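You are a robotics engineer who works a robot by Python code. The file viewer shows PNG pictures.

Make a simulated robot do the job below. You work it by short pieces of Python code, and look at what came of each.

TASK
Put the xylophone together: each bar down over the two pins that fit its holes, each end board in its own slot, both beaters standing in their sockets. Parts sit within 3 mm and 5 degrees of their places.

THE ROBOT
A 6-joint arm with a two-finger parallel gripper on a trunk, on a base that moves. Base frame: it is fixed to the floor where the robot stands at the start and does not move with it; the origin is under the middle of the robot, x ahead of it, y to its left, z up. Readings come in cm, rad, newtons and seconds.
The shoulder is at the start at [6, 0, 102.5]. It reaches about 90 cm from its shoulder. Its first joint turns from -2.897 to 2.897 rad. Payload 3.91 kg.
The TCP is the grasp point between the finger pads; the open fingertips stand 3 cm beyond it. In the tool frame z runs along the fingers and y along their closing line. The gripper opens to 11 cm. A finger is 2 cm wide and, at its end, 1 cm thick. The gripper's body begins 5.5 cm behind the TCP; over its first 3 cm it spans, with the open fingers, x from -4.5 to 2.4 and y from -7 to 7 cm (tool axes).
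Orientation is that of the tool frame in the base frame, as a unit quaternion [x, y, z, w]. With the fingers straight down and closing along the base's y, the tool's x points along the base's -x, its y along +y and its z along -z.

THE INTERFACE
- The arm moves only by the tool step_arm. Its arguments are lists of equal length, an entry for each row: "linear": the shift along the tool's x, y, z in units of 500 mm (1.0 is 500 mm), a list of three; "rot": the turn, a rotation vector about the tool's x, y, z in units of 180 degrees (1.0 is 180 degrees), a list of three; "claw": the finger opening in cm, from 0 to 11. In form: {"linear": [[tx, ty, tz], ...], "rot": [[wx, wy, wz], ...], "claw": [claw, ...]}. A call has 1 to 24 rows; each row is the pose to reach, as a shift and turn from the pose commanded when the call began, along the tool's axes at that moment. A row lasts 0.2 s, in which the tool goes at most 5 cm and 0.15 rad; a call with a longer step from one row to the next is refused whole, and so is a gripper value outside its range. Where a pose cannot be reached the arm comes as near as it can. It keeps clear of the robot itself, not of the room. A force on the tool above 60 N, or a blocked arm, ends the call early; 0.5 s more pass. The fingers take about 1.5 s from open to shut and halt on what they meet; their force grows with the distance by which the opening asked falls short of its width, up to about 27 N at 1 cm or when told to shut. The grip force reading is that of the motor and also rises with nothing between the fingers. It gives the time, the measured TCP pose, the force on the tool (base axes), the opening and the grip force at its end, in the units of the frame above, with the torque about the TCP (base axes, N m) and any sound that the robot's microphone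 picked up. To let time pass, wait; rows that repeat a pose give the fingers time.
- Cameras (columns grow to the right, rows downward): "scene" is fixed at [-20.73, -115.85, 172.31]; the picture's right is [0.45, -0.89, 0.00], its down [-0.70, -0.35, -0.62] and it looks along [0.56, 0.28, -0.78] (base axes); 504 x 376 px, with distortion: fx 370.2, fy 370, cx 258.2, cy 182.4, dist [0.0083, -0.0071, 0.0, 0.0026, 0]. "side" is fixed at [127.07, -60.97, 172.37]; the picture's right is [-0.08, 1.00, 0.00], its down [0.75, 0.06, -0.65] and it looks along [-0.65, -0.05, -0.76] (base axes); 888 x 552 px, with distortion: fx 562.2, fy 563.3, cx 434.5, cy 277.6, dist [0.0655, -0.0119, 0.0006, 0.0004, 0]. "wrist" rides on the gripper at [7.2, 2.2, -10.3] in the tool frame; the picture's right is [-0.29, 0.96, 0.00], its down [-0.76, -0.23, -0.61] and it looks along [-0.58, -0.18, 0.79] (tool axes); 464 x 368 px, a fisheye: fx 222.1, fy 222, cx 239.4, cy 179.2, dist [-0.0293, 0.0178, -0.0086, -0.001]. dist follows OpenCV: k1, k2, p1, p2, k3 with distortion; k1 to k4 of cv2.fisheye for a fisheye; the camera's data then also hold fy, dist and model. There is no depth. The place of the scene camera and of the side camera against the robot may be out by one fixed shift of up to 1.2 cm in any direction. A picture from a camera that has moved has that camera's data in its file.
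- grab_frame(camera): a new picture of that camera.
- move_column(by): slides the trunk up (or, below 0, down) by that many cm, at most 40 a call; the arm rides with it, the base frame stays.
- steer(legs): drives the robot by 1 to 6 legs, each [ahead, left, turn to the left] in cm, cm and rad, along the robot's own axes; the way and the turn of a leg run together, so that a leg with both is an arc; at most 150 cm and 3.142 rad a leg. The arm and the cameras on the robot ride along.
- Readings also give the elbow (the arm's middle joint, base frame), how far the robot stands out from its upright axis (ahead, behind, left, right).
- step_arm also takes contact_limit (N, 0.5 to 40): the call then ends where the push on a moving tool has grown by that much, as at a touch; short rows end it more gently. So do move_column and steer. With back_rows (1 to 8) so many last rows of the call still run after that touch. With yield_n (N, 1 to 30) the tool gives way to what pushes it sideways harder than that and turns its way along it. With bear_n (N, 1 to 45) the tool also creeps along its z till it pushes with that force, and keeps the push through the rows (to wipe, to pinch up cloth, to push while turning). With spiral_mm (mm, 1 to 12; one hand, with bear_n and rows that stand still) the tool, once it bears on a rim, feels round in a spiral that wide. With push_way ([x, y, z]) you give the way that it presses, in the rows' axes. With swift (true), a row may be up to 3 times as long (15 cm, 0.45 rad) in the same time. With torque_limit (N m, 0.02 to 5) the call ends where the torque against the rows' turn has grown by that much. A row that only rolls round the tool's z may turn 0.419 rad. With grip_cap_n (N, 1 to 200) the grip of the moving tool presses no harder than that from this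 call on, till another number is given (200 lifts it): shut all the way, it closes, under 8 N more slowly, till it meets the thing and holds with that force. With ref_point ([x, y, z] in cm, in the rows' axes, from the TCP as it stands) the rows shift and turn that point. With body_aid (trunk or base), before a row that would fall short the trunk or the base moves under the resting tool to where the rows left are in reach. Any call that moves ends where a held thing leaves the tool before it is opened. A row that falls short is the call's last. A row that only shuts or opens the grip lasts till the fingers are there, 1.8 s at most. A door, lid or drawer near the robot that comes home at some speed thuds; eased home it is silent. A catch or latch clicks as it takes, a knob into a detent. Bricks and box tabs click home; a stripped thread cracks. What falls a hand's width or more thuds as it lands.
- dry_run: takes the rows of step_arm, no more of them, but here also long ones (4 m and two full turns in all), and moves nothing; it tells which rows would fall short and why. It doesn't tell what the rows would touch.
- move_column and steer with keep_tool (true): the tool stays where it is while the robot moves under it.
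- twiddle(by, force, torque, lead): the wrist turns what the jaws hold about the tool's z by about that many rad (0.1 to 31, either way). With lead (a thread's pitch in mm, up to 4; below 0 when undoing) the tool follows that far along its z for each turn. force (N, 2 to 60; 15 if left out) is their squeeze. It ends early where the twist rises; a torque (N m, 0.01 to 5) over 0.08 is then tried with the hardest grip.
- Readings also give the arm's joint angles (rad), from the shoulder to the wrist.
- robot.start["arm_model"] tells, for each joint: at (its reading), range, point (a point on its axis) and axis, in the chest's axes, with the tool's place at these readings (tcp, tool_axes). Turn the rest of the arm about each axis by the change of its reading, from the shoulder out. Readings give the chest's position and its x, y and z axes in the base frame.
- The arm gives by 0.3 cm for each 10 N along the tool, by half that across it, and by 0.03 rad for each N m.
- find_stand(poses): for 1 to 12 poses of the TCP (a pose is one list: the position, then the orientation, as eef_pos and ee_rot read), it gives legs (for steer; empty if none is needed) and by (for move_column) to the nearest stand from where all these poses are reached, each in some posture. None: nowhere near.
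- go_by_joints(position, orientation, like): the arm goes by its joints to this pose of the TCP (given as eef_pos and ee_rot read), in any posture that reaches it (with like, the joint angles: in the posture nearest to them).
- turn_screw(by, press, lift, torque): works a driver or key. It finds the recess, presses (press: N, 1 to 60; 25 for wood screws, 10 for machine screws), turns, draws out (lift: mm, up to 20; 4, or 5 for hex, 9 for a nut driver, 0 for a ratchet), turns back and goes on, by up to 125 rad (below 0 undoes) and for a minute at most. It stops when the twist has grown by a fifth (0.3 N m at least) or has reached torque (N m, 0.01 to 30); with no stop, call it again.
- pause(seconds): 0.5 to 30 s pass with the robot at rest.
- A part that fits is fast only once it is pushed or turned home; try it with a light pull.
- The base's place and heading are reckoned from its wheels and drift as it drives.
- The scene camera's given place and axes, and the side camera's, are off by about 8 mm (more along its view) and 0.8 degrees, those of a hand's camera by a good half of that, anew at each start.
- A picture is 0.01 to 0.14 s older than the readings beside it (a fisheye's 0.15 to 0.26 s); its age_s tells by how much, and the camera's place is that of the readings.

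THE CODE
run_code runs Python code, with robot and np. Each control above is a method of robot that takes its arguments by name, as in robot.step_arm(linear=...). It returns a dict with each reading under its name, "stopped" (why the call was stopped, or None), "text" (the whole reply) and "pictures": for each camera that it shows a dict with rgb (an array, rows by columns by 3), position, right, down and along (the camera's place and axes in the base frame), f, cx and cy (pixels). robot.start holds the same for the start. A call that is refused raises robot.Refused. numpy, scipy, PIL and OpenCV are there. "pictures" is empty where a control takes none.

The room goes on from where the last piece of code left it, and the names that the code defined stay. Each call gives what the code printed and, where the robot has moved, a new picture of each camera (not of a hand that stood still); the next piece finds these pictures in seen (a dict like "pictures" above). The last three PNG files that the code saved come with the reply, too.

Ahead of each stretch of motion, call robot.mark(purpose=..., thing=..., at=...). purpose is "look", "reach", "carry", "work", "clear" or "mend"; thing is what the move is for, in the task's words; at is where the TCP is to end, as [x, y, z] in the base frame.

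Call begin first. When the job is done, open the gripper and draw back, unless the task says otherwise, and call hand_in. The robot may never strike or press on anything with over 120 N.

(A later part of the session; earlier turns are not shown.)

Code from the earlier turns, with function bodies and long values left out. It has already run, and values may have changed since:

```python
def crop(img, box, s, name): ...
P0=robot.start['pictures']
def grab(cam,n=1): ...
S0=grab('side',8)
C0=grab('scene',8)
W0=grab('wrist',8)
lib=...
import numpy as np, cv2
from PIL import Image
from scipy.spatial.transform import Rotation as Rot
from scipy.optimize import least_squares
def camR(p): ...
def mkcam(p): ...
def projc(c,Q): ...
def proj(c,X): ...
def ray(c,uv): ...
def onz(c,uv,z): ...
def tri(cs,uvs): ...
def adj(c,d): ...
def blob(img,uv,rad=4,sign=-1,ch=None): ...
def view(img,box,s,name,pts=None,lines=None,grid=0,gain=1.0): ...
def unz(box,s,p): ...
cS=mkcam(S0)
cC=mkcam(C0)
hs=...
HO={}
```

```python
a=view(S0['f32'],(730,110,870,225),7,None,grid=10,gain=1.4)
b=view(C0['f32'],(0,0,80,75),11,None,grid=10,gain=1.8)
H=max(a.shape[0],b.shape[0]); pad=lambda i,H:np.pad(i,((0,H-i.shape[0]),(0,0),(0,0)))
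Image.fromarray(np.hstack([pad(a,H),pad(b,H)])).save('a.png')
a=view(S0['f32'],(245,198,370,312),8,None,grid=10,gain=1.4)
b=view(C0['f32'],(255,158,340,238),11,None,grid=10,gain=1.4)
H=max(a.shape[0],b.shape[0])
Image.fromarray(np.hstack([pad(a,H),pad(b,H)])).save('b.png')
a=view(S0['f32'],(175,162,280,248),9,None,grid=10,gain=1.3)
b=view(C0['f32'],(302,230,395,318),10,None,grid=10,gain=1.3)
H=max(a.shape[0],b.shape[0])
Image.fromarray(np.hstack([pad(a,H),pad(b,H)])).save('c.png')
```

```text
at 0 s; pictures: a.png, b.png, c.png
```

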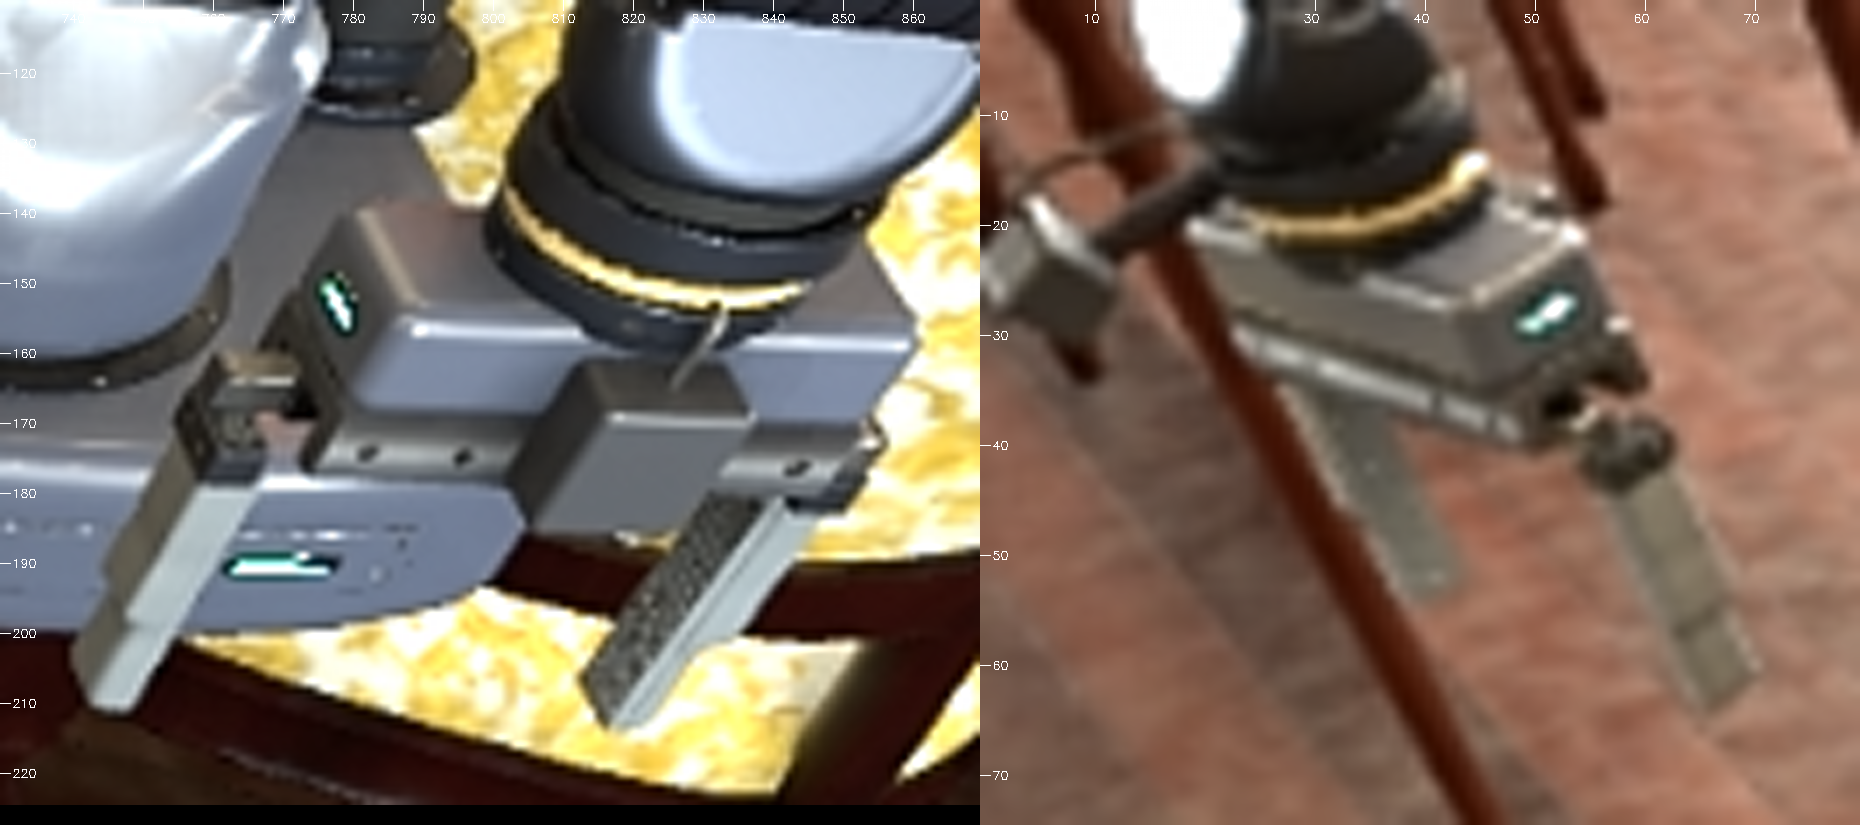

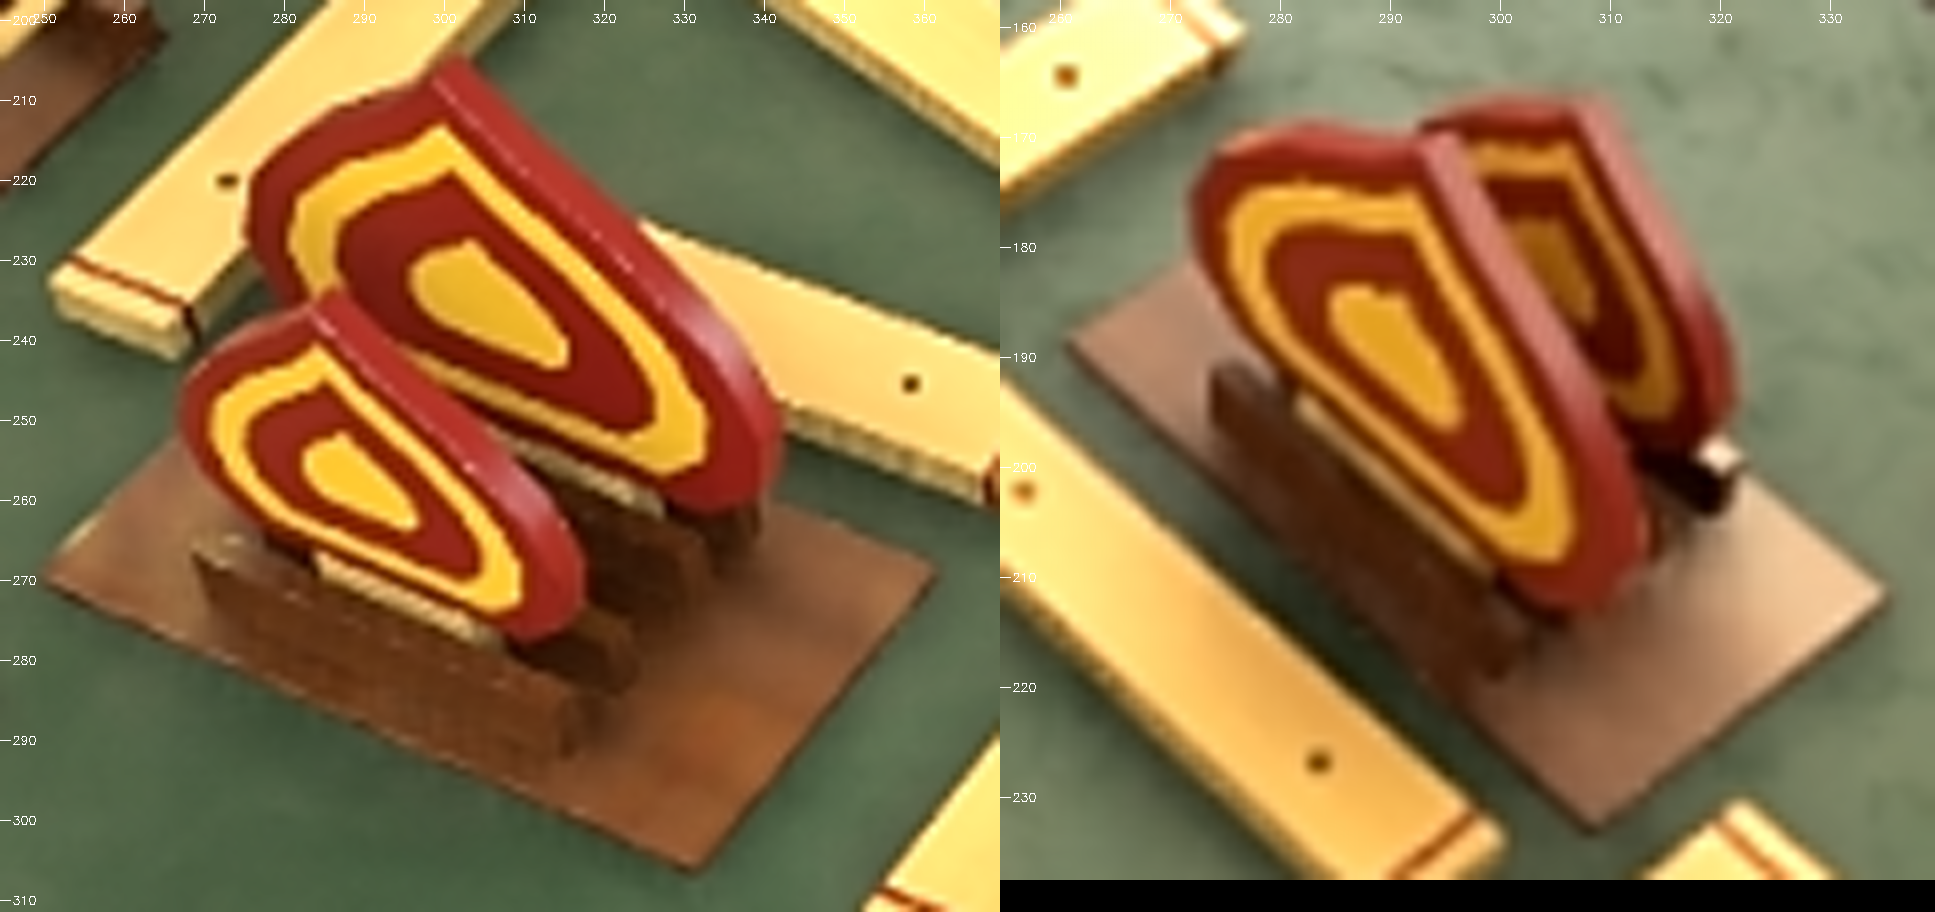

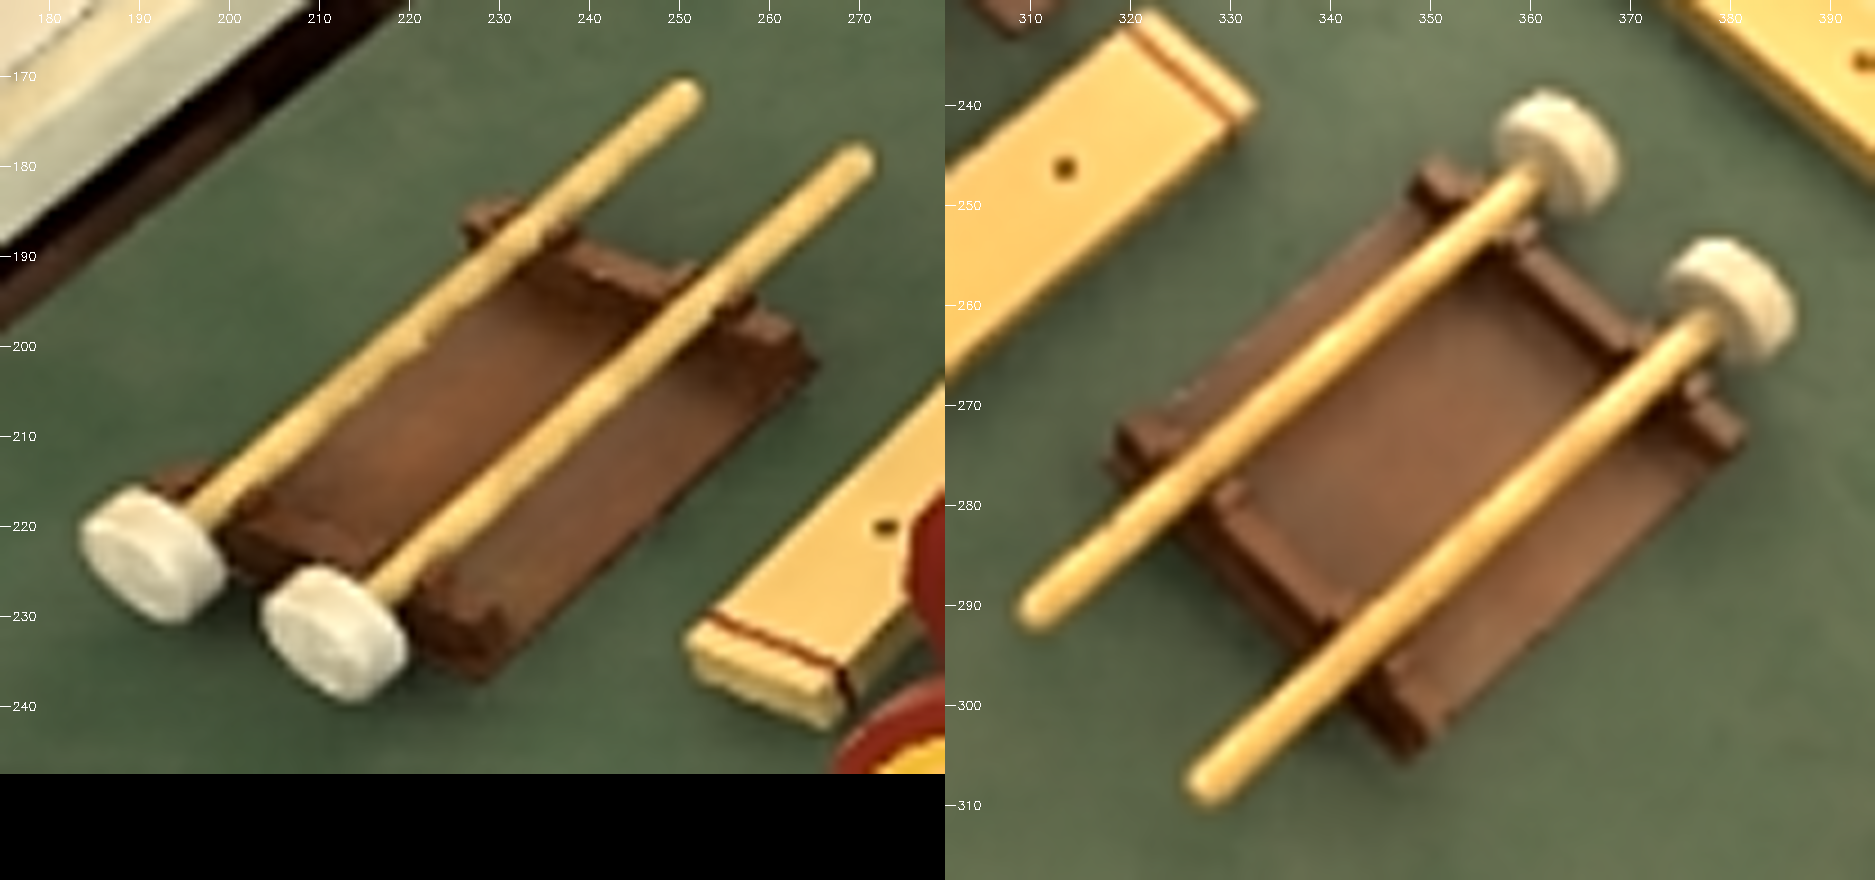

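```python
def cen(img,uv,hw,hh,ch=2,bgq=30):
    g=img[...,ch].astype(np.float32); u,v=uv
    for it in range(3):
        x0=int(round(u)); y0=int(round(v))
        yy,xx=np.mgrid[y0-hh:y0+hh+1,x0-hw:x0+hw+1]; w=g[y0-hh:y0+hh+1,x0-hw:x0+hw+1]
        thr=np.percentile(w,bgq)+0.45*(w.max()-np.percentile(w,bgq))
        d=np.clip((w-thr)/(0.3*(w.max()-thr)),0,1)
        u=(d*xx).sum()/d.sum(); v=(d*yy).sum()/d.sum()
    return np.array([u,v])
bA=(405,195);bB=(510,225);bC=(115,80)
pinS_near=[unz(bA,9,p) for p in [(622,162),(795,237),(973,315),(1158,395)]]+[unz(bB,8,p) for p in [(358,185),(532,260),(712,338),(899,420)]]
pinS_far=[unz(bA,9,p) for p in [(329,562),(526,628),(726,697),(932,765),(1144,836)]]+[unz(bB,8,p) for p in [(369,569),(567,635),(772,704)]]
pinC_near=[unz(bC,10,p) for p in [(623,827),(553,732),(483,642),(420,556),(357,472),(298,393),(241,315),(186,245)]]
pinC_far=[unz(bC,10,p) for p in [(1019,609),(927,535),(837,463),(749,393),(665,325),(587,260),(508,197),(432,130)]]
pinS=[cen(S0['f32'],p,3,7) for p in pinS_near+pinS_far]
pinC=pinC_near+pinC_far
for a,b in zip(pinS,pinC): print(a,b,*tri([cS,cC],[a,b]))
pairs={
 'sock0':(blob(S0['f32'],unz(bB,8,(201,941)),4.5),blob(C0['f32'],unz(bC,10,(799,300)),2.6)),
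 'sock1':(blob(S0['f32'],unz(bB,8,(441,1045)),4.5),blob(C0['f32'],unz(bC,10,(714,220)),2.6)),
 'bs0':(unz(bA,9,(348,229)),unz(bC,10,(832,899))),
 'bs1':(unz(bA,9,(391,244)),unz(bC,10,(814,877))),
 'bs2':(unz(bA,9,(252,432)),unz(bC,10,(1003,774))),
 'bs3':(unz(bA,9,(207,413)),unz(bC,10,(1018,793))),
 'ss0':(unz(bB,8,(1026,588)),unz(bC,10,(206,192))),
 'ss1':(unz(bB,8,(1077,606)),unz(bC,10,(195,176))),
 'ss2':(unz(bB,8,(1020,761)),unz(bC,10,(317,124))),
 'ss3':(unz(bB,8,(965,740)),unz(bC,10,(327,137))),
 'e0':(unz(bA,9,(405,95)),unz(bC,10,(714,1000))),
 'e1':(unz(bA,9,(70,530)),unz(bC,10,(1164,742))),
 'e1b':(unz(bA,9,(74,690)),unz(bC,10,(1170,860))),
 'e2':(unz(bB,8,(1150,543)),unz(bC,10,(106,196))),
 'e3':(unz(bB,8,(1025,862)),unz(bC,10,(372,82))),
 'y0':(unz(bB,8,(156,854)),unz(bC,10,(786,348))),
 'y1':(unz(bB,8,(552,1024)),unz(bC,10,(641,216))),
 'y2':(unz(bB,8,(96,964)),unz(bC,10,(873,302))),
 'led':(unz((730,110),7,(338,304)),unz((0,0),11,(1547-980,312))),
 'bledg':(unz(bB,8,(666,119)),unz((0,0),3,(91,967))),
 'apexB':(unz((245,198),8,(446,64)),unz((255,158),11,(1437-1000,134))),
 'apexS':(unz((245,198),8,(324,296)),unz((255,158),11,(1590-1000,101))),
 'rk0':(unz((245,198),8,(44,575)),unz((255,158),11,(1890-1000,592))),
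 'rk1':(unz((245,198),8,(938,568)),unz((255,158),11,(1064-1000,340))),
 'tip0':(unz((175,162),9,(684,97)),unz((302,230),10,(1210-945,780))),
 'tip1':(unz((175,162),9,(857,162)),unz((302,230),10,(1039-945,608))),
 'head0':(unz((175,162),9,(153,555)),unz((302,230),10,(1731-945,299))),
 'head1':(unz((175,162),9,(335,634)),unz((302,230),10,(1558-945,151))),
 'tc0':(unz((0,0),2,(1479,642)),unz((0,0),3,(271,319))),
 'tc1':(unz((0,0),2,(159,551)),unz((0,0),3,(1381,748))),
}
for k,(a,b) in pairs.items(): print(k,*tri([cS,cC],[a,b]))
```

```text
[473.495 212.545] [176.85 162.25] [ 34.847 -59.756  87.998] [array([-0.6,  0.3]), array([-0.47, -0.16])]
[492.892 220.827] [169.85 152.75] [ 37.158 -55.495  87.976] [array([-0.72,  0.37]), array([-0.54, -0.19])]
[512.819 229.346] [162.85 143.75] [ 39.412 -51.202  87.926] [array([-0.66,  0.35]), array([-0.48, -0.18])]
[533.19  238.442] [156.55 135.15] [ 41.748 -46.964  87.834] [array([-0.73,  0.4 ]), array([-0.51, -0.21])]
[554.21  247.717] [150.25 126.75] [ 44.069 -42.692  87.786] [array([-0.62,  0.35]), array([-0.42, -0.18])]
[576.052 257.183] [144.35 118.85] [ 46.373 -38.429  87.711] [array([-0.72,  0.41]), array([-0.47, -0.22])]
[598.509 266.999] [138.65 111.05] [ 48.715 -34.176  87.688] [array([-0.68,  0.4 ]), array([-0.42, -0.21])]
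[621.944 276.958] [133.15 104.05] [ 50.945 -29.895  87.548] [array([-0.91,  0.53]), array([-0.54, -0.28])]
[441.004 256.999] [216.45 140.45] [ 48.456 -65.81   87.839] [array([ 0.06, -0.02]), array([0.04, 0.01])]
[462.842 264.113] [207.25 133.05] [ 50.055 -61.295  87.787] [array([-0.17,  0.07]), array([-0.11, -0.03])]
[485.227 272.096] [198.25 125.85] [ 51.74  -56.718  87.649] [array([-0.17,  0.08]), array([-0.11, -0.04])]
[508.196 279.604] [189.45 118.85] [ 53.344 -52.148  87.613] [array([-0.22,  0.11]), array([-0.14, -0.05])]
[531.686 287.326] [181.05 112.05] [ 54.972 -47.595  87.588] [array([-0.3 ,  0.15]), array([-0.18, -0.07])]
[555.727 295.805] [173.25 105.55] [ 56.691 -43.07   87.486] [array([-0.48,  0.25]), array([-0.28, -0.12])]
[580.523 303.989] [165.35  99.25] [ 58.308 -38.503  87.442] [array([-0.53,  0.28]), array([-0.3 , -0.14])]
[605.997 312.865] [157.75  92.55] [ 60.091 -33.935  87.518] [array([-0.29,  0.15]), array([-0.15, -0.08])]
sock0 [ 63.709 -46.476  81.581] [array([-0.05,  0.02]), array([-0.03, -0.01])]
sock1 [ 66.221 -40.999  81.513] [array([-0.32,  0.15]), array([-0.17, -0.07])]
bs0 [ 36.211 -66.272  86.608] [array([-0.36,  0.15]), array([-0.28, -0.08])]
bs1 [ 36.702 -65.237  86.611] [array([-0.61,  0.27]), array([-0.46, -0.13])]
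bs2 [ 43.136 -68.11   86.395] [array([-0.52,  0.21]), array([-0.37, -0.1 ])]
bs3 [ 42.61  -69.116  86.485] [array([-0.,  0.]), array([-0., -0.])]
ss0 [ 54.902 -27.093  86.056] [array([-1.1 ,  0.63]), array([-0.62, -0.33])]
ss1 [ 55.45  -26.058  86.074] [array([-1.51,  0.86]), array([-0.83, -0.45])]
ss2 [ 60.086 -28.015  85.851] [array([-1.32,  0.72]), array([-0.7 , -0.36])]
ss3 [ 59.53  -29.092  85.935] [array([-0.63,  0.35]), array([-0.34, -0.17])]
e0 [ 31.269 -65.221  86.609] [array([-0.56,  0.26]), array([-0.46, -0.13])]
e1 [ 46.613 -72.024  86.402] [array([-0.23,  0.08]), array([-0.16, -0.03])]
e1b [ 46.552 -72.015  80.761] [array([ 0.18, -0.06]), array([0.12, 0.03])]
e2 [ 53.164 -23.865  85.966] [array([-1.18,  0.69]), array([-0.66, -0.36])]
e3 [ 63.021 -28.345  85.858] [array([-1.26,  0.67]), array([-0.64, -0.33])]
y0 [ 61.237 -47.53   81.633] [array([-0.15,  0.07]), array([-0.08, -0.03])]
y1 [ 65.277 -38.292  81.41 ] [array([-0.19,  0.09]), array([-0.1 , -0.04])]
y2 [ 64.709 -49.104  81.778] [array([-0.21,  0.09]), array([-0.11, -0.04])]
led [ 45.79  -11.225 113.979] [array([-2.63,  2.16]), array([-1.42, -1.21])]
bledg [-19.187 -16.247  28.304] [array([-1.44,  0.88]), array([-1.58, -0.42])]
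apexB [ 42.804 -94.964  94.729] [array([ 0.8 , -0.12]), array([0.59, 0.04])]
apexS [ 48.237 -97.299  91.616] [array([ 1.17, -0.15]), array([0.81, 0.02])]
rk0 [  46.637 -108.344   78.235] [array([ 0.86, -0.07]), array([ 0.6, -0. ])]
rk1 [ 44.248 -83.806  78.034] [array([ 0.37, -0.1 ]), array([0.26, 0.04])]
tip0 [  16.549 -116.484   80.873] [array([ 0.44, -0.02]), array([0.43, 0.03])]
tip1 [  18.787 -111.024   80.763] [array([ 0.28, -0.02]), array([0.27, 0.02])]
head0 [  35.588 -124.634   80.537] [array([1.22, 0.03]), array([ 0.99, -0.03])]
head1 [  37.925 -119.142   80.439] [array([ 1.22, -0.01]), array([ 0.96, -0.02])]
tc0 [51.584 -3.953 76.61 ] [array([-2.03,  1.16]), array([-1.07, -0.63])]
tc1 [  50.872 -144.296   77.784] [array([2.28, 0.24]), array([ 1.61, -0.21])]
at 0 s; pictures: none, as the robot has not moved
```

```python
def pinsW(f):
    # f: ox,oy,yaw,pitch,d0,dd,z
    a=np.array([np.cos(f[2]),np.sin(f[2])]); b=np.array([a[1],-a[0]]) # a: long axis big->small, b: away from robot
    out=[]
    for s in (-1,1):
        for i in range(8):
            p=f[:2]+a*f[3]*(i-3.5)+b*s*(f[4]+f[5]*i)/2
            out.append([p[0],p[1],f[6]])
    return np.array(out)
names=list(pairs.keys())
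X0=np.array([tri([cS,cC],pairs[k])[0] for k in names])
hk=[(k,j) for k in HO for j in (0,1)]
H0=np.array([onz(cC,HO[k][j][1],79)[0,:2] for k,j in hk])
tipsS=[((47.34,-12.37,100.94),unz((730,110),7,(109,711))),((47.34,-0.37,100.94),unz((730,110),7,(625,728)))]
tipsC=[((46.34,-12.87,100.94),unz((0,0),11,(1735-980,695))),((46.34,-0.87,100.94),unz((0,0),11,(1442-980,592)))]
def unpack(x):
    sh=x[12:15]
    a=adj(cS,x[0:6]+np.r_[sh,0,0,0]); b=adj(cC,x[6:12]+np.r_[sh,0,0,0])
    f=x[15:22]; zb=x[22]; H=x[23:55].reshape(-1,2); X=x[55:].reshape(-1,3)
    return a,b,f,zb,H,X
def res(x):
    a,b,f,zb,H,X=unpack(x); r=[]
    r+=[x[0:3]/0.55,x[3:6]/0.009,x[6:9]/0.55,x[9:12]/0.009,x[12:15]/0.6]
    P=pinsW(f)
    r+=[((proj(a,P)-np.array(pinS))/0.15).ravel(),((proj(b,P)-np.array(pinC))/0.3).ravel()]
    for (k,j),h in zip(hk,H):
        p=np.r_[h,zb]
        if HO[k][j][0] is not None: r.append((proj(a,p)[0]-HO[k][j][0])/0.12)
        r.append((proj(b,p)[0]-HO[k][j][1])/0.12)
    for k,p in zip(names,X):
        s=0.2 if k[:4]=='sock' else 0.5
        r+=[(proj(a,p)[0]-pairs[k][0])/s,(proj(b,p)[0]-pairs[k][1])/s]
    for p,u in tipsS: r.append((proj(a,p)[0]-u)/0.8)
    for p,u in tipsC: r.append((proj(b,p)[0]-u)/0.8)
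    return np.concatenate(r)
x0=np.r_[np.zeros(15),49,-47,np.radians(66),4.85,15,-0.7,87.7,79,H0.ravel(),X0.ravel()]
sol=least_squares(res,x0,loss='soft_l1',x_scale='jac')
cS1,cC1,FR,ZB,H1,X1=unpack(sol.x)
print(sol.cost,sol.x[:15]); print('frame',FR,np.degrees(FR[2]),'zb',ZB)
print('pin res',(proj(cS1,pinsW(FR))-np.array(pinS)).std(0),(proj(cC1,pinsW(FR))-np.array(pinC)).std(0))
print([ (proj(cS1,p)[0]-u).round(2) for p,u in tipsS],[ (proj(cC1,p)[0]-u).round(2) for p,u in tipsC])
BAR={}
for i,k in enumerate(HO):
    p,q=H1[2*i],H1[2*i+1]; BAR[k]=(p,q)
    print(k,'c',(p+q)/2,'d',np.linalg.norm(p-q).round(2),'ang',np.degrees(np.arctan2(*(q-p)[::-1])).round(1))
print('pin gaps',FR[4]+FR[5]*np.arange(8))
PT=dict(zip(names,X1))
for k in names: print(k,PT[k])
```

```text
25.50271976967772 [-0.329  0.032 -0.168 -0.014 -0.003 -0.001 -0.059 -0.386 -0.28   0.006  0.005  0.001 -0.551 -0.409 -0.838]
frame [ 49.475 -47.95    1.147   4.805  14.92   -0.717  86.308] 65.74425715490283 zb 77.19499318856104
pin res [0.065 0.132] [0.099 0.153]
[array([ 0.42, -0.43]), array([-0.5 ,  0.38])] [array([-0.06,  0.04]), array([0.06, 0.19])]
A c [ 68.65  -60.128] d 10.59 ang 56.0
B c [ 73.561 -75.627] d 14.92 ang 65.8
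C c [ 47.616 -77.47 ] d 13.52 ang -23.3
D c [ 36.928 -91.661] d 12.02 ang 68.5
E c [ 24.54  -87.254] d 9.93 ang 51.3
F c [  26.044 -104.925] d 14.16 ang -22.4
G c [  48.926 -121.236] d 12.77 ang 66.2
H c [  51.75  -131.018] d 11.32 ang 67.0
pin gaps [14.92  14.204 13.487 12.77  12.053 11.337 10.62   9.903]
sock0 [ 64.646 -47.128  80.434]
sock1 [ 67.132 -41.664  80.447]
bs0 [ 37.135 -66.761  84.861]
bs1 [ 37.619 -65.712  84.886]
bs2 [ 44.055 -68.588  84.772]
bs3 [ 43.551 -69.635  84.839]
ss0 [ 55.782 -27.783  84.889]
ss1 [ 56.294 -26.705  84.931]
ss2 [ 60.928 -28.676  84.776]
ss3 [ 60.419 -29.824  84.825]
e0 [ 32.173 -65.69   84.776]
e1 [ 47.539 -72.521  84.818]
e1b [ 47.514 -72.56   79.134]
e2 [ 54.041 -24.57   84.783]
e3 [ 63.855 -29.015  84.832]
y0 [ 62.178 -48.16   80.438]
y1 [ 66.199 -38.992  80.334]
y2 [ 65.632 -49.721  80.642]
led [ 46.423 -12.062 112.766]
bledg [-18.168 -16.533  25.544]
apexB [ 43.668 -95.52   92.969]
apexS [ 49.1   -97.897  89.927]
rk0 [  47.495 -109.026   76.342]
rk1 [ 45.197 -84.371  76.264]
tip0 [  17.213 -117.264   78.33 ]
tip1 [  19.5   -111.74    78.301]
head0 [  36.327 -125.477   78.355]
head1 [  38.705 -119.932   78.336]
tc0 [52.458 -4.679 75.488]
tc1 [  51.569 -145.348   75.77 ]
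at 0 s; pictures: none, as the robot has not moved
```

```python
YAW=FR[2]; AU=np.array([np.cos(YAW),np.sin(YAW),0]); AV=np.array([np.sin(YAW),-np.cos(YAW),0]); AZ=np.array([0,0,1.])
uv=lambda p:np.array([np.dot(np.r_[p[:2],0],AU),np.dot(np.r_[p[:2],0],AV)])
W=lambda u,v,z:AU*u+AV*v+AZ*z
print('frame',uv(FR))
for k in BAR: print(k,uv((BAR[k][0]+BAR[k][1])/2))
for k in PT: print(k,uv(PT[k]),PT[k][2].round(2))
print('leg near right',uv(onz(cC1,unz((0,0),3,(460,642)),0)[0]))
print('legs far left',uv(onz(cS1,unz((0,0),2,(343,830)),0)[0]),uv(onz(cS1,unz((0,0),2,(445,842)),0)[0]))
print('leg near left',uv(onz(cC1,unz((0,0),3,(935,1120)),60)[0]))
for p in [(521,243),(620,277),(712,210),(773,331),(890,372),(970,318),(1072,435),(1222,450)]: print('chair foot',uv(onz(cS1,unz((0,0),2,p),0)[0]))
def boxlines(c,ctr,ax,L,Wd,z0,z1):
    ax=np.r_[ax[:2],0]/np.linalg.norm(ax[:2]); n=np.array([-ax[1],ax[0],0]); ctr=np.r_[ctr[:2],0]
    cs=[ctr+ax*a*L/2+n*b*Wd/2 for a,b in [(1,1),(1,-1),(-1,-1),(-1,1),(1,1)]]
    out=[]
    for z in (z0,z1):
        for p,q in zip(cs[:-1],cs[1:]): out.append(proj(c,np.linspace(p,q,8)+AZ*z))
    return out
Ls=[]
for k in 'AB':
    p,q=BAR[k]; d=np.linalg.norm(q-p); Ls+=boxlines(cS1,(p+q)/2,q-p,d/0.552,4.0,ZB-1.4,ZB)
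view(S0['f32'],(312,325,520,432),8,'a.png',lines=Ls)
view(S0['f32'],(312,325,520,432),8,'b.png')
view(S0['f32'],(650,80,830,210),7,'c.png',grid=10,gain=1.5)
```

```text
frame [-23.393  64.806]
A [-26.618  87.29 ]
B [-38.731  98.136]
C [-51.07   75.238]
D [-68.399  71.323]
E [-69.47   58.219]
F [-84.963  66.85 ]
G [-90.434  94.412]
H [-98.192 101.005]
sock0 [-16.41  78.3 ] 80.43
sock1 [-10.407  78.322] 80.45
bs0 [-45.612  61.283] 84.86
bs1 [-44.456  61.293] 84.89
bs2 [-44.434  68.342] 84.77
bs3 [-45.597  68.314] 84.84
ss0 [-2.414 62.271] 84.89
ss1 [-1.222 62.295] 84.93
ss2 [-1.114 67.33 ] 84.78
ss3 [-2.371 67.337] 84.82
e0 [-46.674  56.318] 84.78
e1 [-46.59   73.135] 84.82
e1b [-46.635  73.128] 79.13
e2 [-0.2   59.364] 84.78
e3 [-0.221 70.138] 84.83
y0 [-18.365  76.474] 80.44
y1 [-8.355 76.373] 80.33
y2 [-18.369  80.264] 80.64
led [ 8.074 47.28 ] 112.77
bledg [-22.537  -9.772] 25.54
apexB [-69.149  79.054] 92.97
apexS [-69.084  84.982] 89.93
rk0 [-79.89   88.091] 76.34
rk1 [-58.355  75.868] 76.26
tip0 [-99.841  63.867] 78.33
tip1 [-93.865  63.682] 78.3
head0 [-99.477  84.667] 78.36
head1 [-93.444  84.558] 78.34
tc0 [17.284 49.75 ] 75.49
tc1 [-111.332  106.727] 75.77
leg near right [11.068 56.274]
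legs far left [-121.006  106.722] [-105.05   100.576]
leg near left [-106.586   54.35 ]
chair foot [-202.741  -34.241]
chair foot [-172.214  -35.119]
chair foot [-168.513  -70.528]
chair foot [-127.792  -35.815]
chair foot [-96.388 -36.3  ]
chair foot [-88.743 -62.81 ]
chair foot [-51.775 -37.051]
chair foot [-21.953 -48.027]
at 0 s; pictures: a.png, b.png, c.png
```

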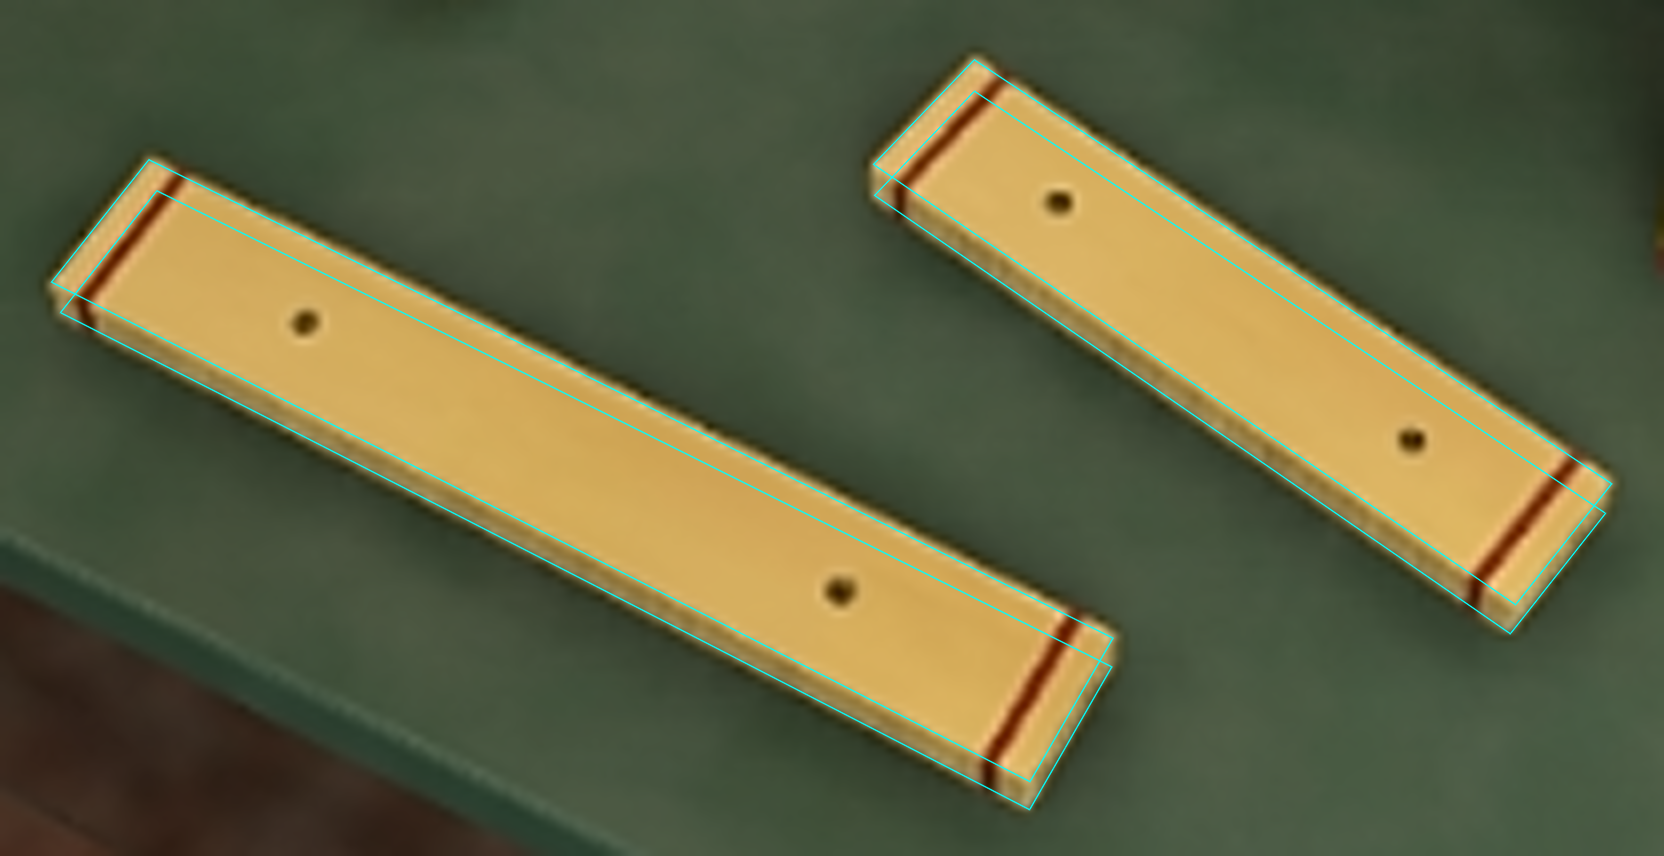

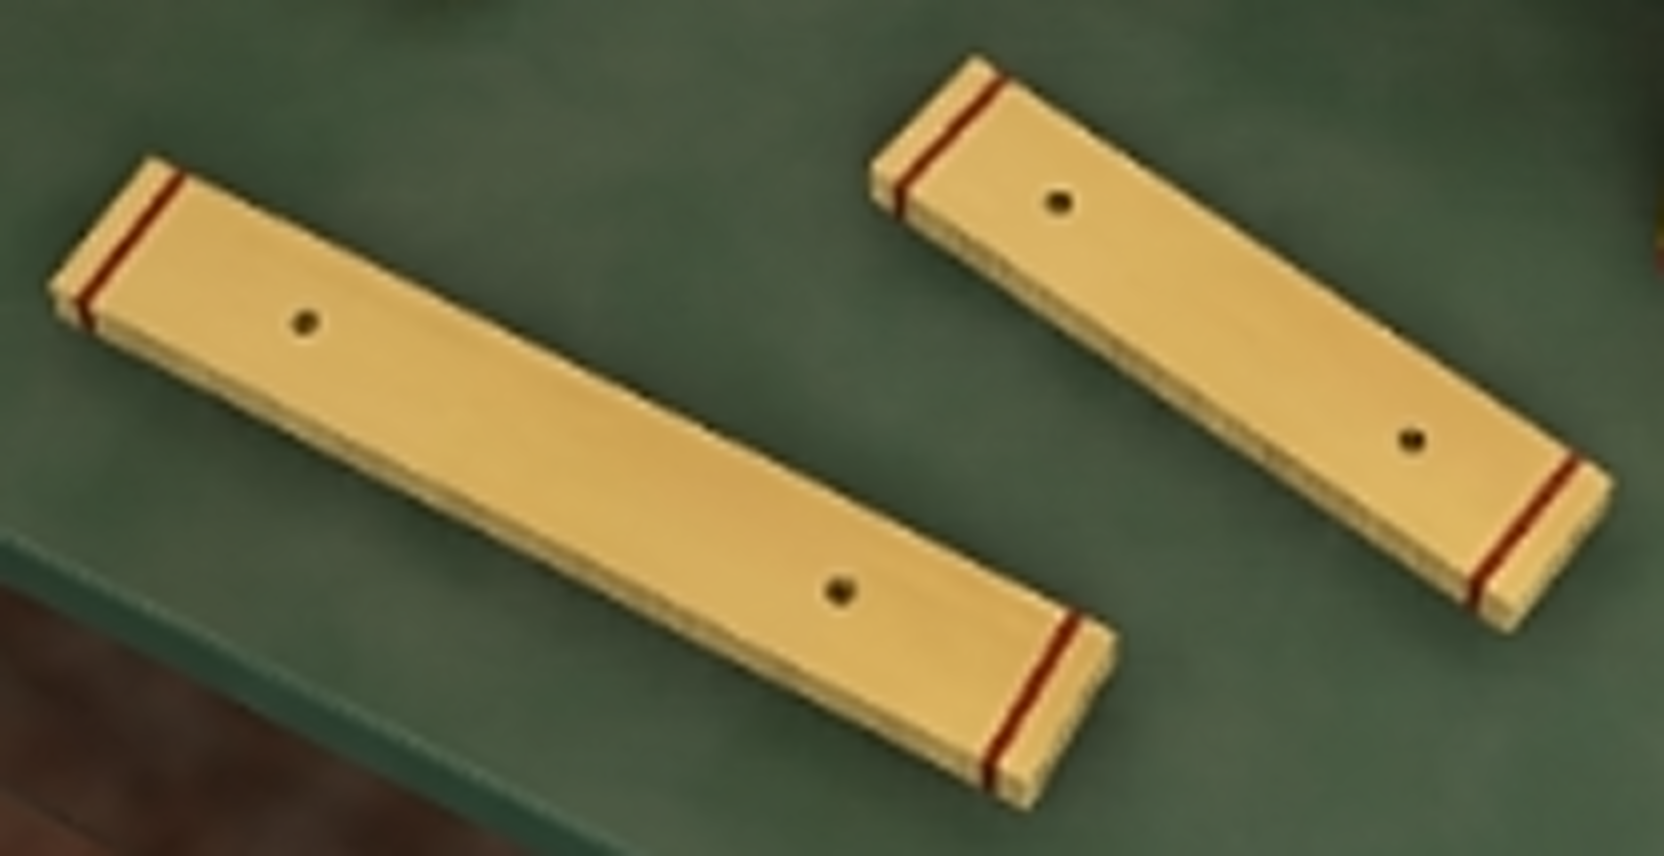

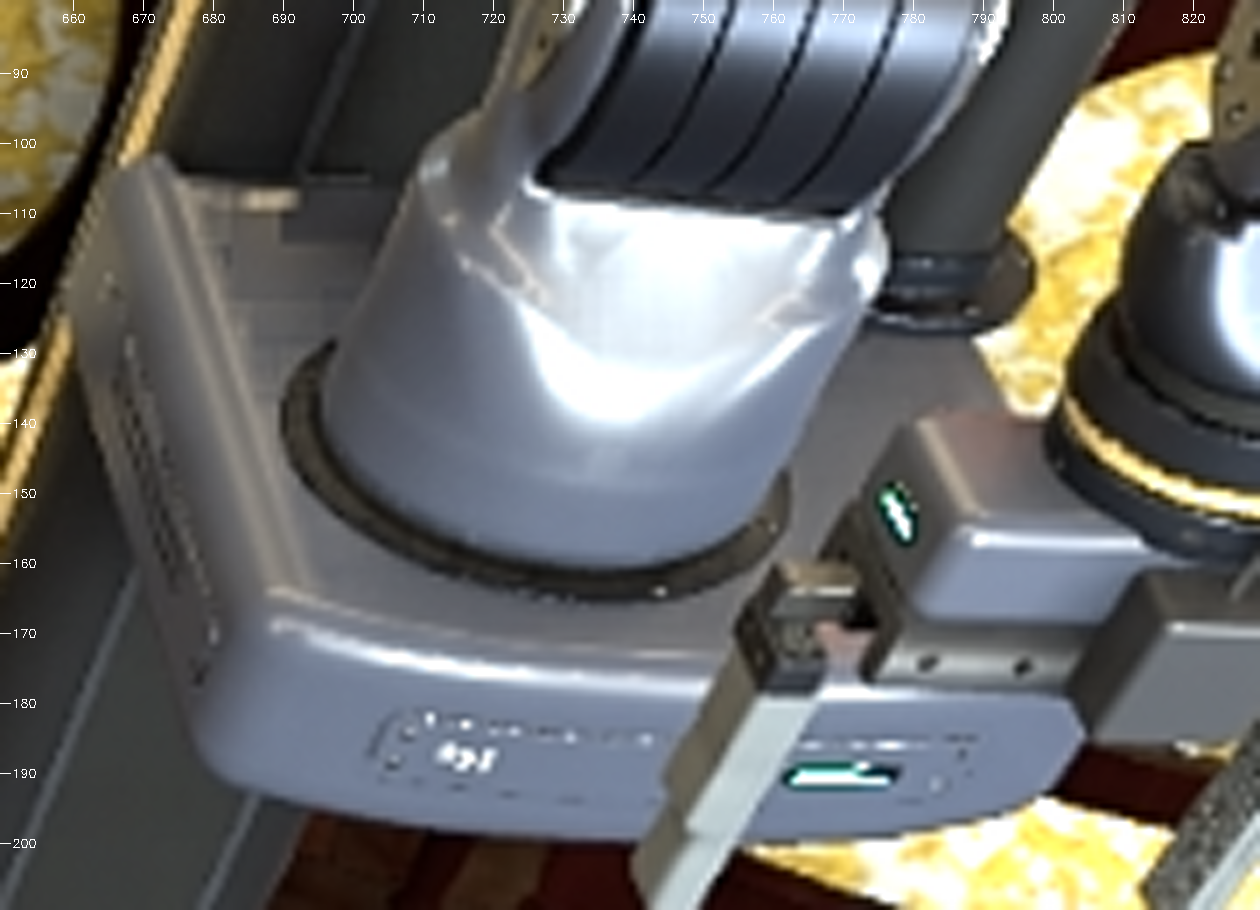

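```python
for p in [(750,176),(688,168),(800,181),(672,102),(735,165)]: print('chest top',onz(cS1,p,86)[0])
def onx(c,u,x):
    v=ray(c,u)[0]; return c['t']+v*(x-c['t'][0])/v[0]
print('chest bottom',onx(cS1,(745,200),18))
PW=pinsW(FR)
# pin length in the side view
g=S0['f32'][...,2]
for i in (0,3,8,12,15):
    zs=np.arange(83.5,89.5,0.05); U=proj(cS1,np.c_[np.tile(PW[i,:2],(len(zs),1)),zs]).astype(np.float32)
    pr=cv2.remap(g,U[:,0][None],U[:,1][None],cv2.INTER_LINEAR)[0]
    m=pr>(pr.max()+50)/2
    ss=np.arange(-1,1,0.02); U=proj(cS1,PW[i]+ss[:,None]*np.array([0,1,0])).astype(np.float32)
    p2=cv2.remap(g,U[:,0][None],U[:,1][None],cv2.INTER_LINEAR)[0]; m2=p2>(p2.max()+np.median(p2))/2
    print(i,zs[m].min(),zs[m].max(),'width',m2.sum()*0.02)
AM=robot.start['arm_model']
def fk(q):
    R=np.eye(3); t=np.zeros(3); pts=[]
    for i in range(7):
        ax=np.array(AM['axis'][i]); p=np.array(AM['point'][i]); pts.append(R@p+t)
        if np.linalg.norm(ax)<0.5: continue
        Ri=Rot.from_rotvec(ax/np.linalg.norm(ax)*(q[i]-AM['at'][i])).as_matrix()
        t=t+R@(p-Ri@p); R=R@Ri
    return R@np.array(AM['tcp'])+t,R@np.array(AM['tool_axes']).T,np.array(pts)
def ik(p,R,base,q0=None,zc=102.6):
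    # base=(u,v); heading along AV
    Rb=np.array([AV,AU,AZ]).T; pb=Rb.T@(np.array(p)-W(base[0],base[1],zc)); Rr=Rb.T@R
    idx=[0,1,3,4,5,6]; lo=np.array(AM['range'])[idx,0]; hi=np.array(AM['range'])[idx,1]
    def f(x):
        q=np.zeros(7); q[idx]=x; a,b,_=fk(q)
        return np.r_[a-pb,20*Rot.from_matrix(b.T@Rr).as_rotvec()]
    x0=np.array(AM['at'])[idx] if q0 is None else np.array(q0)[idx]
    if q0 is None: x0[0]=-np.arctan2(pb[1],pb[0]-6)
    s=least_squares(f,x0,bounds=(lo,hi)); q=np.zeros(7); q[idx]=s.x
    return q,np.linalg.norm(s.fun)
def Rdown(xdir):
    x=np.r_[xdir[:2],0.]; x/=np.linalg.norm(x); z=-AZ; return np.array([x,np.cross(z,x),z]).T
st=(-46,29)
for k in 'BCDAFE':
    p,q=BAR[k]; c=np.r_[(p+q)/2,79]
    for s in (1,-1): print(k,s,*ik(c,Rdown(s*(q-p)),st))
for i in (0,2,4,7):
    c=(PW[i]+PW[i+8])/2; c[2]=88
    for s in (1,-1): print('pin',i,s,*ik(c,Rdown(s*AV),st))
```

```text
chest top [18.854  1.976 86.   ]
chest top [ 16.831 -11.135  86.   ]
chest top [19.943 12.258 86.   ]
chest top [-10.212  -9.956  86.   ]
chest top [15.064 -0.336 86.   ]
chest bottom [18.     4.347 78.113]
0 85.04999999999991 87.49999999999977 width 0.5
3 85.04999999999991 87.59999999999977 width 0.52
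8 84.99999999999991 87.54999999999977 width 0.52
12 85.04999999999991 87.59999999999977 width 0.38
15 85.04999999999991 87.54999999999977 width 0.46
B 1 [-0.115  1.284  0.     0.702 -0.     1.155  1.685] 4.534350175300389e-14
B -1 [-0.115  1.285  0.     0.701 -0.     1.156 -1.457] 7.397991215120358e-14
C 1 [ 0.062  0.83   0.     1.761 -0.2    0.536 -3.002] 2.334788028475062
C -1 [ 0.125  0.833  0.     1.736 -0.001  0.574 -0.14 ] 3.228397983497632e-11
D 1 [ 0.551  0.861  0.     1.662 -0.001  0.618  0.973] 1.3292754136442735e-14
D -1 [ 0.551  0.861  0.     1.662 -0.001  0.619 -2.168] 7.253189977088158e-12
A 1 [-0.355  1.089  0.     1.131 -0.     0.922  2.096] 3.481686584903483e-14
A -1 [-0.355  1.089  0.     1.13  -0.     0.923 -1.045] 2.3067879104612003e-14
F 1 [ 0.884  0.982  0.     1.371 -0.001  0.788  2.226] 4.119379910616249e-14
F -1 [ 0.884  0.983  0.     1.371 -0.001  0.788 -0.916] 4.3907016435696635e-12
E 1 [ 0.789  0.741  0.     1.99  -0.001  0.411  1.035] 2.1515973332419402e-14
E -1 [ 0.789  0.741  0.     1.99  -0.001  0.411 -2.106] 2.5282774225765404e-11
pin 0 1 [-0.193  0.428  0.     2.06  -0.     0.654 -2.949] 2.956159670729528e-11
pin 0 -1 [-0.192  0.428  0.     2.06  -0.     0.654  0.193] 7.742496930340553e-14
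pin 2 1 [-0.477  0.487  0.     1.959 -0.     0.696 -2.664] 3.958302740767111e-10
pin 2 -1 [-0.477  0.487  0.     1.959 -0.     0.696  0.477] 1.866894390824139e-14
pin 4 1 [-0.698  0.586  0.     1.782  0.     0.774 -2.444] 2.1055428300191457e-14
pin 4 -1 [-0.698  0.586  0.     1.782  0.     0.774  0.697] 2.848407837345959e-14
pin 7 1 [-0.923  0.792  0.     1.395  0.     0.955 -2.219] 1.1150266681791644e-12
pin 7 -1 [-0.923  0.792  0.     1.395  0.     0.955  0.923] 2.2845902911560357e-14
at 0 s; pictures: none, as the robot has not moved
```

```python
LOG=[]; ST={'r':robot.start}
def pose(r=None):
    r=r or ST['r']; return np.array(r['eef_pos'],float),Rot.from_quat(r['ee_rot']).as_matrix()
def brief(r):
    print({k:r.get(k) for k in ('stopped','time','eef_pos','ee_rot','ft_force','moment','grip_width','gripper_force')})
    extra=[l for l in r['text'].split('\n') if not l.startswith(('time','eef_pos','ee_rot','ft_force','moment','grip_width','gripper_force','elbow','trunk travel','robot x','stands out','chest'))]
    print(extra)
def snap(tag,n=4):
    d=dict(tag=tag,r={k:v for k,v in ST['r'].items() if k!='pictures'},side=grab('side',n),scene=grab('scene',n),wrist=grab('wrist',n),stand=STAND)
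    LOG.append(d); return d
STAND=0
LOG.append(dict(tag='start',r={k:v for k,v in robot.start.items() if k!='pictures'},side=S0,scene=C0,wrist=W0,stand=0))
th=YAW-np.pi/2; T=W(-46,28,0)[:2]
c,s=np.cos(-th/2),np.sin(-th/2); leg=np.array([[c,-s],[s,c]])@T/np.sinc(th/2/np.pi)
print(leg,th)
robot.mark(purpose='reach',thing='bar for the third pair of pins',at=list(W(-52.4,74.3,104)))
r=robot.steer(legs=[[float(leg[0]),float(leg[1]),float(th)]]); ST['r']=r; STAND=1
print(r['text'])
d=snap('stand1')
print(uv(r['eef_pos']),uv(r['robot x, y, heading']))
view(d['wrist']['f32'],(0,0,464,368),3,'a.png')
```

```text
[ 17.844 -51.238] -0.42334257516400253
time: 3.3
eef_pos: [46.15, -78.17, 104.04]
ee_rot: [0.207, 0.978, 0.0, -0.001]
ft_force: [-0.8, -0.5, 0.2]
moment: [0.03, 0.01, 0.01]
grip_width: 11.01
gripper_force: 0.0
joint angles: [0.157, 0.347, 0.0, 1.534, 0.0, 1.26, -0.157]
elbow: [19.93, -61.39, 137.65]
trunk travel left (down, up): [-46.5, 12.5]
robot x, y, heading: [6.46, -53.35, -0.416]
stands out: [50.7, 29.6, 29.6, 29.6]
chest position: [6.5, -53.79, 102.52]
chest axes: [[0.9144, -0.4048, -0.0004], [0.4048, 0.9144, -0.0004], [0.0006, 0.0002, 1.0]]
[-52.31   74.189] [-45.986  27.806]
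at 3 s; pictures: scene, wrist, side, a.png
```

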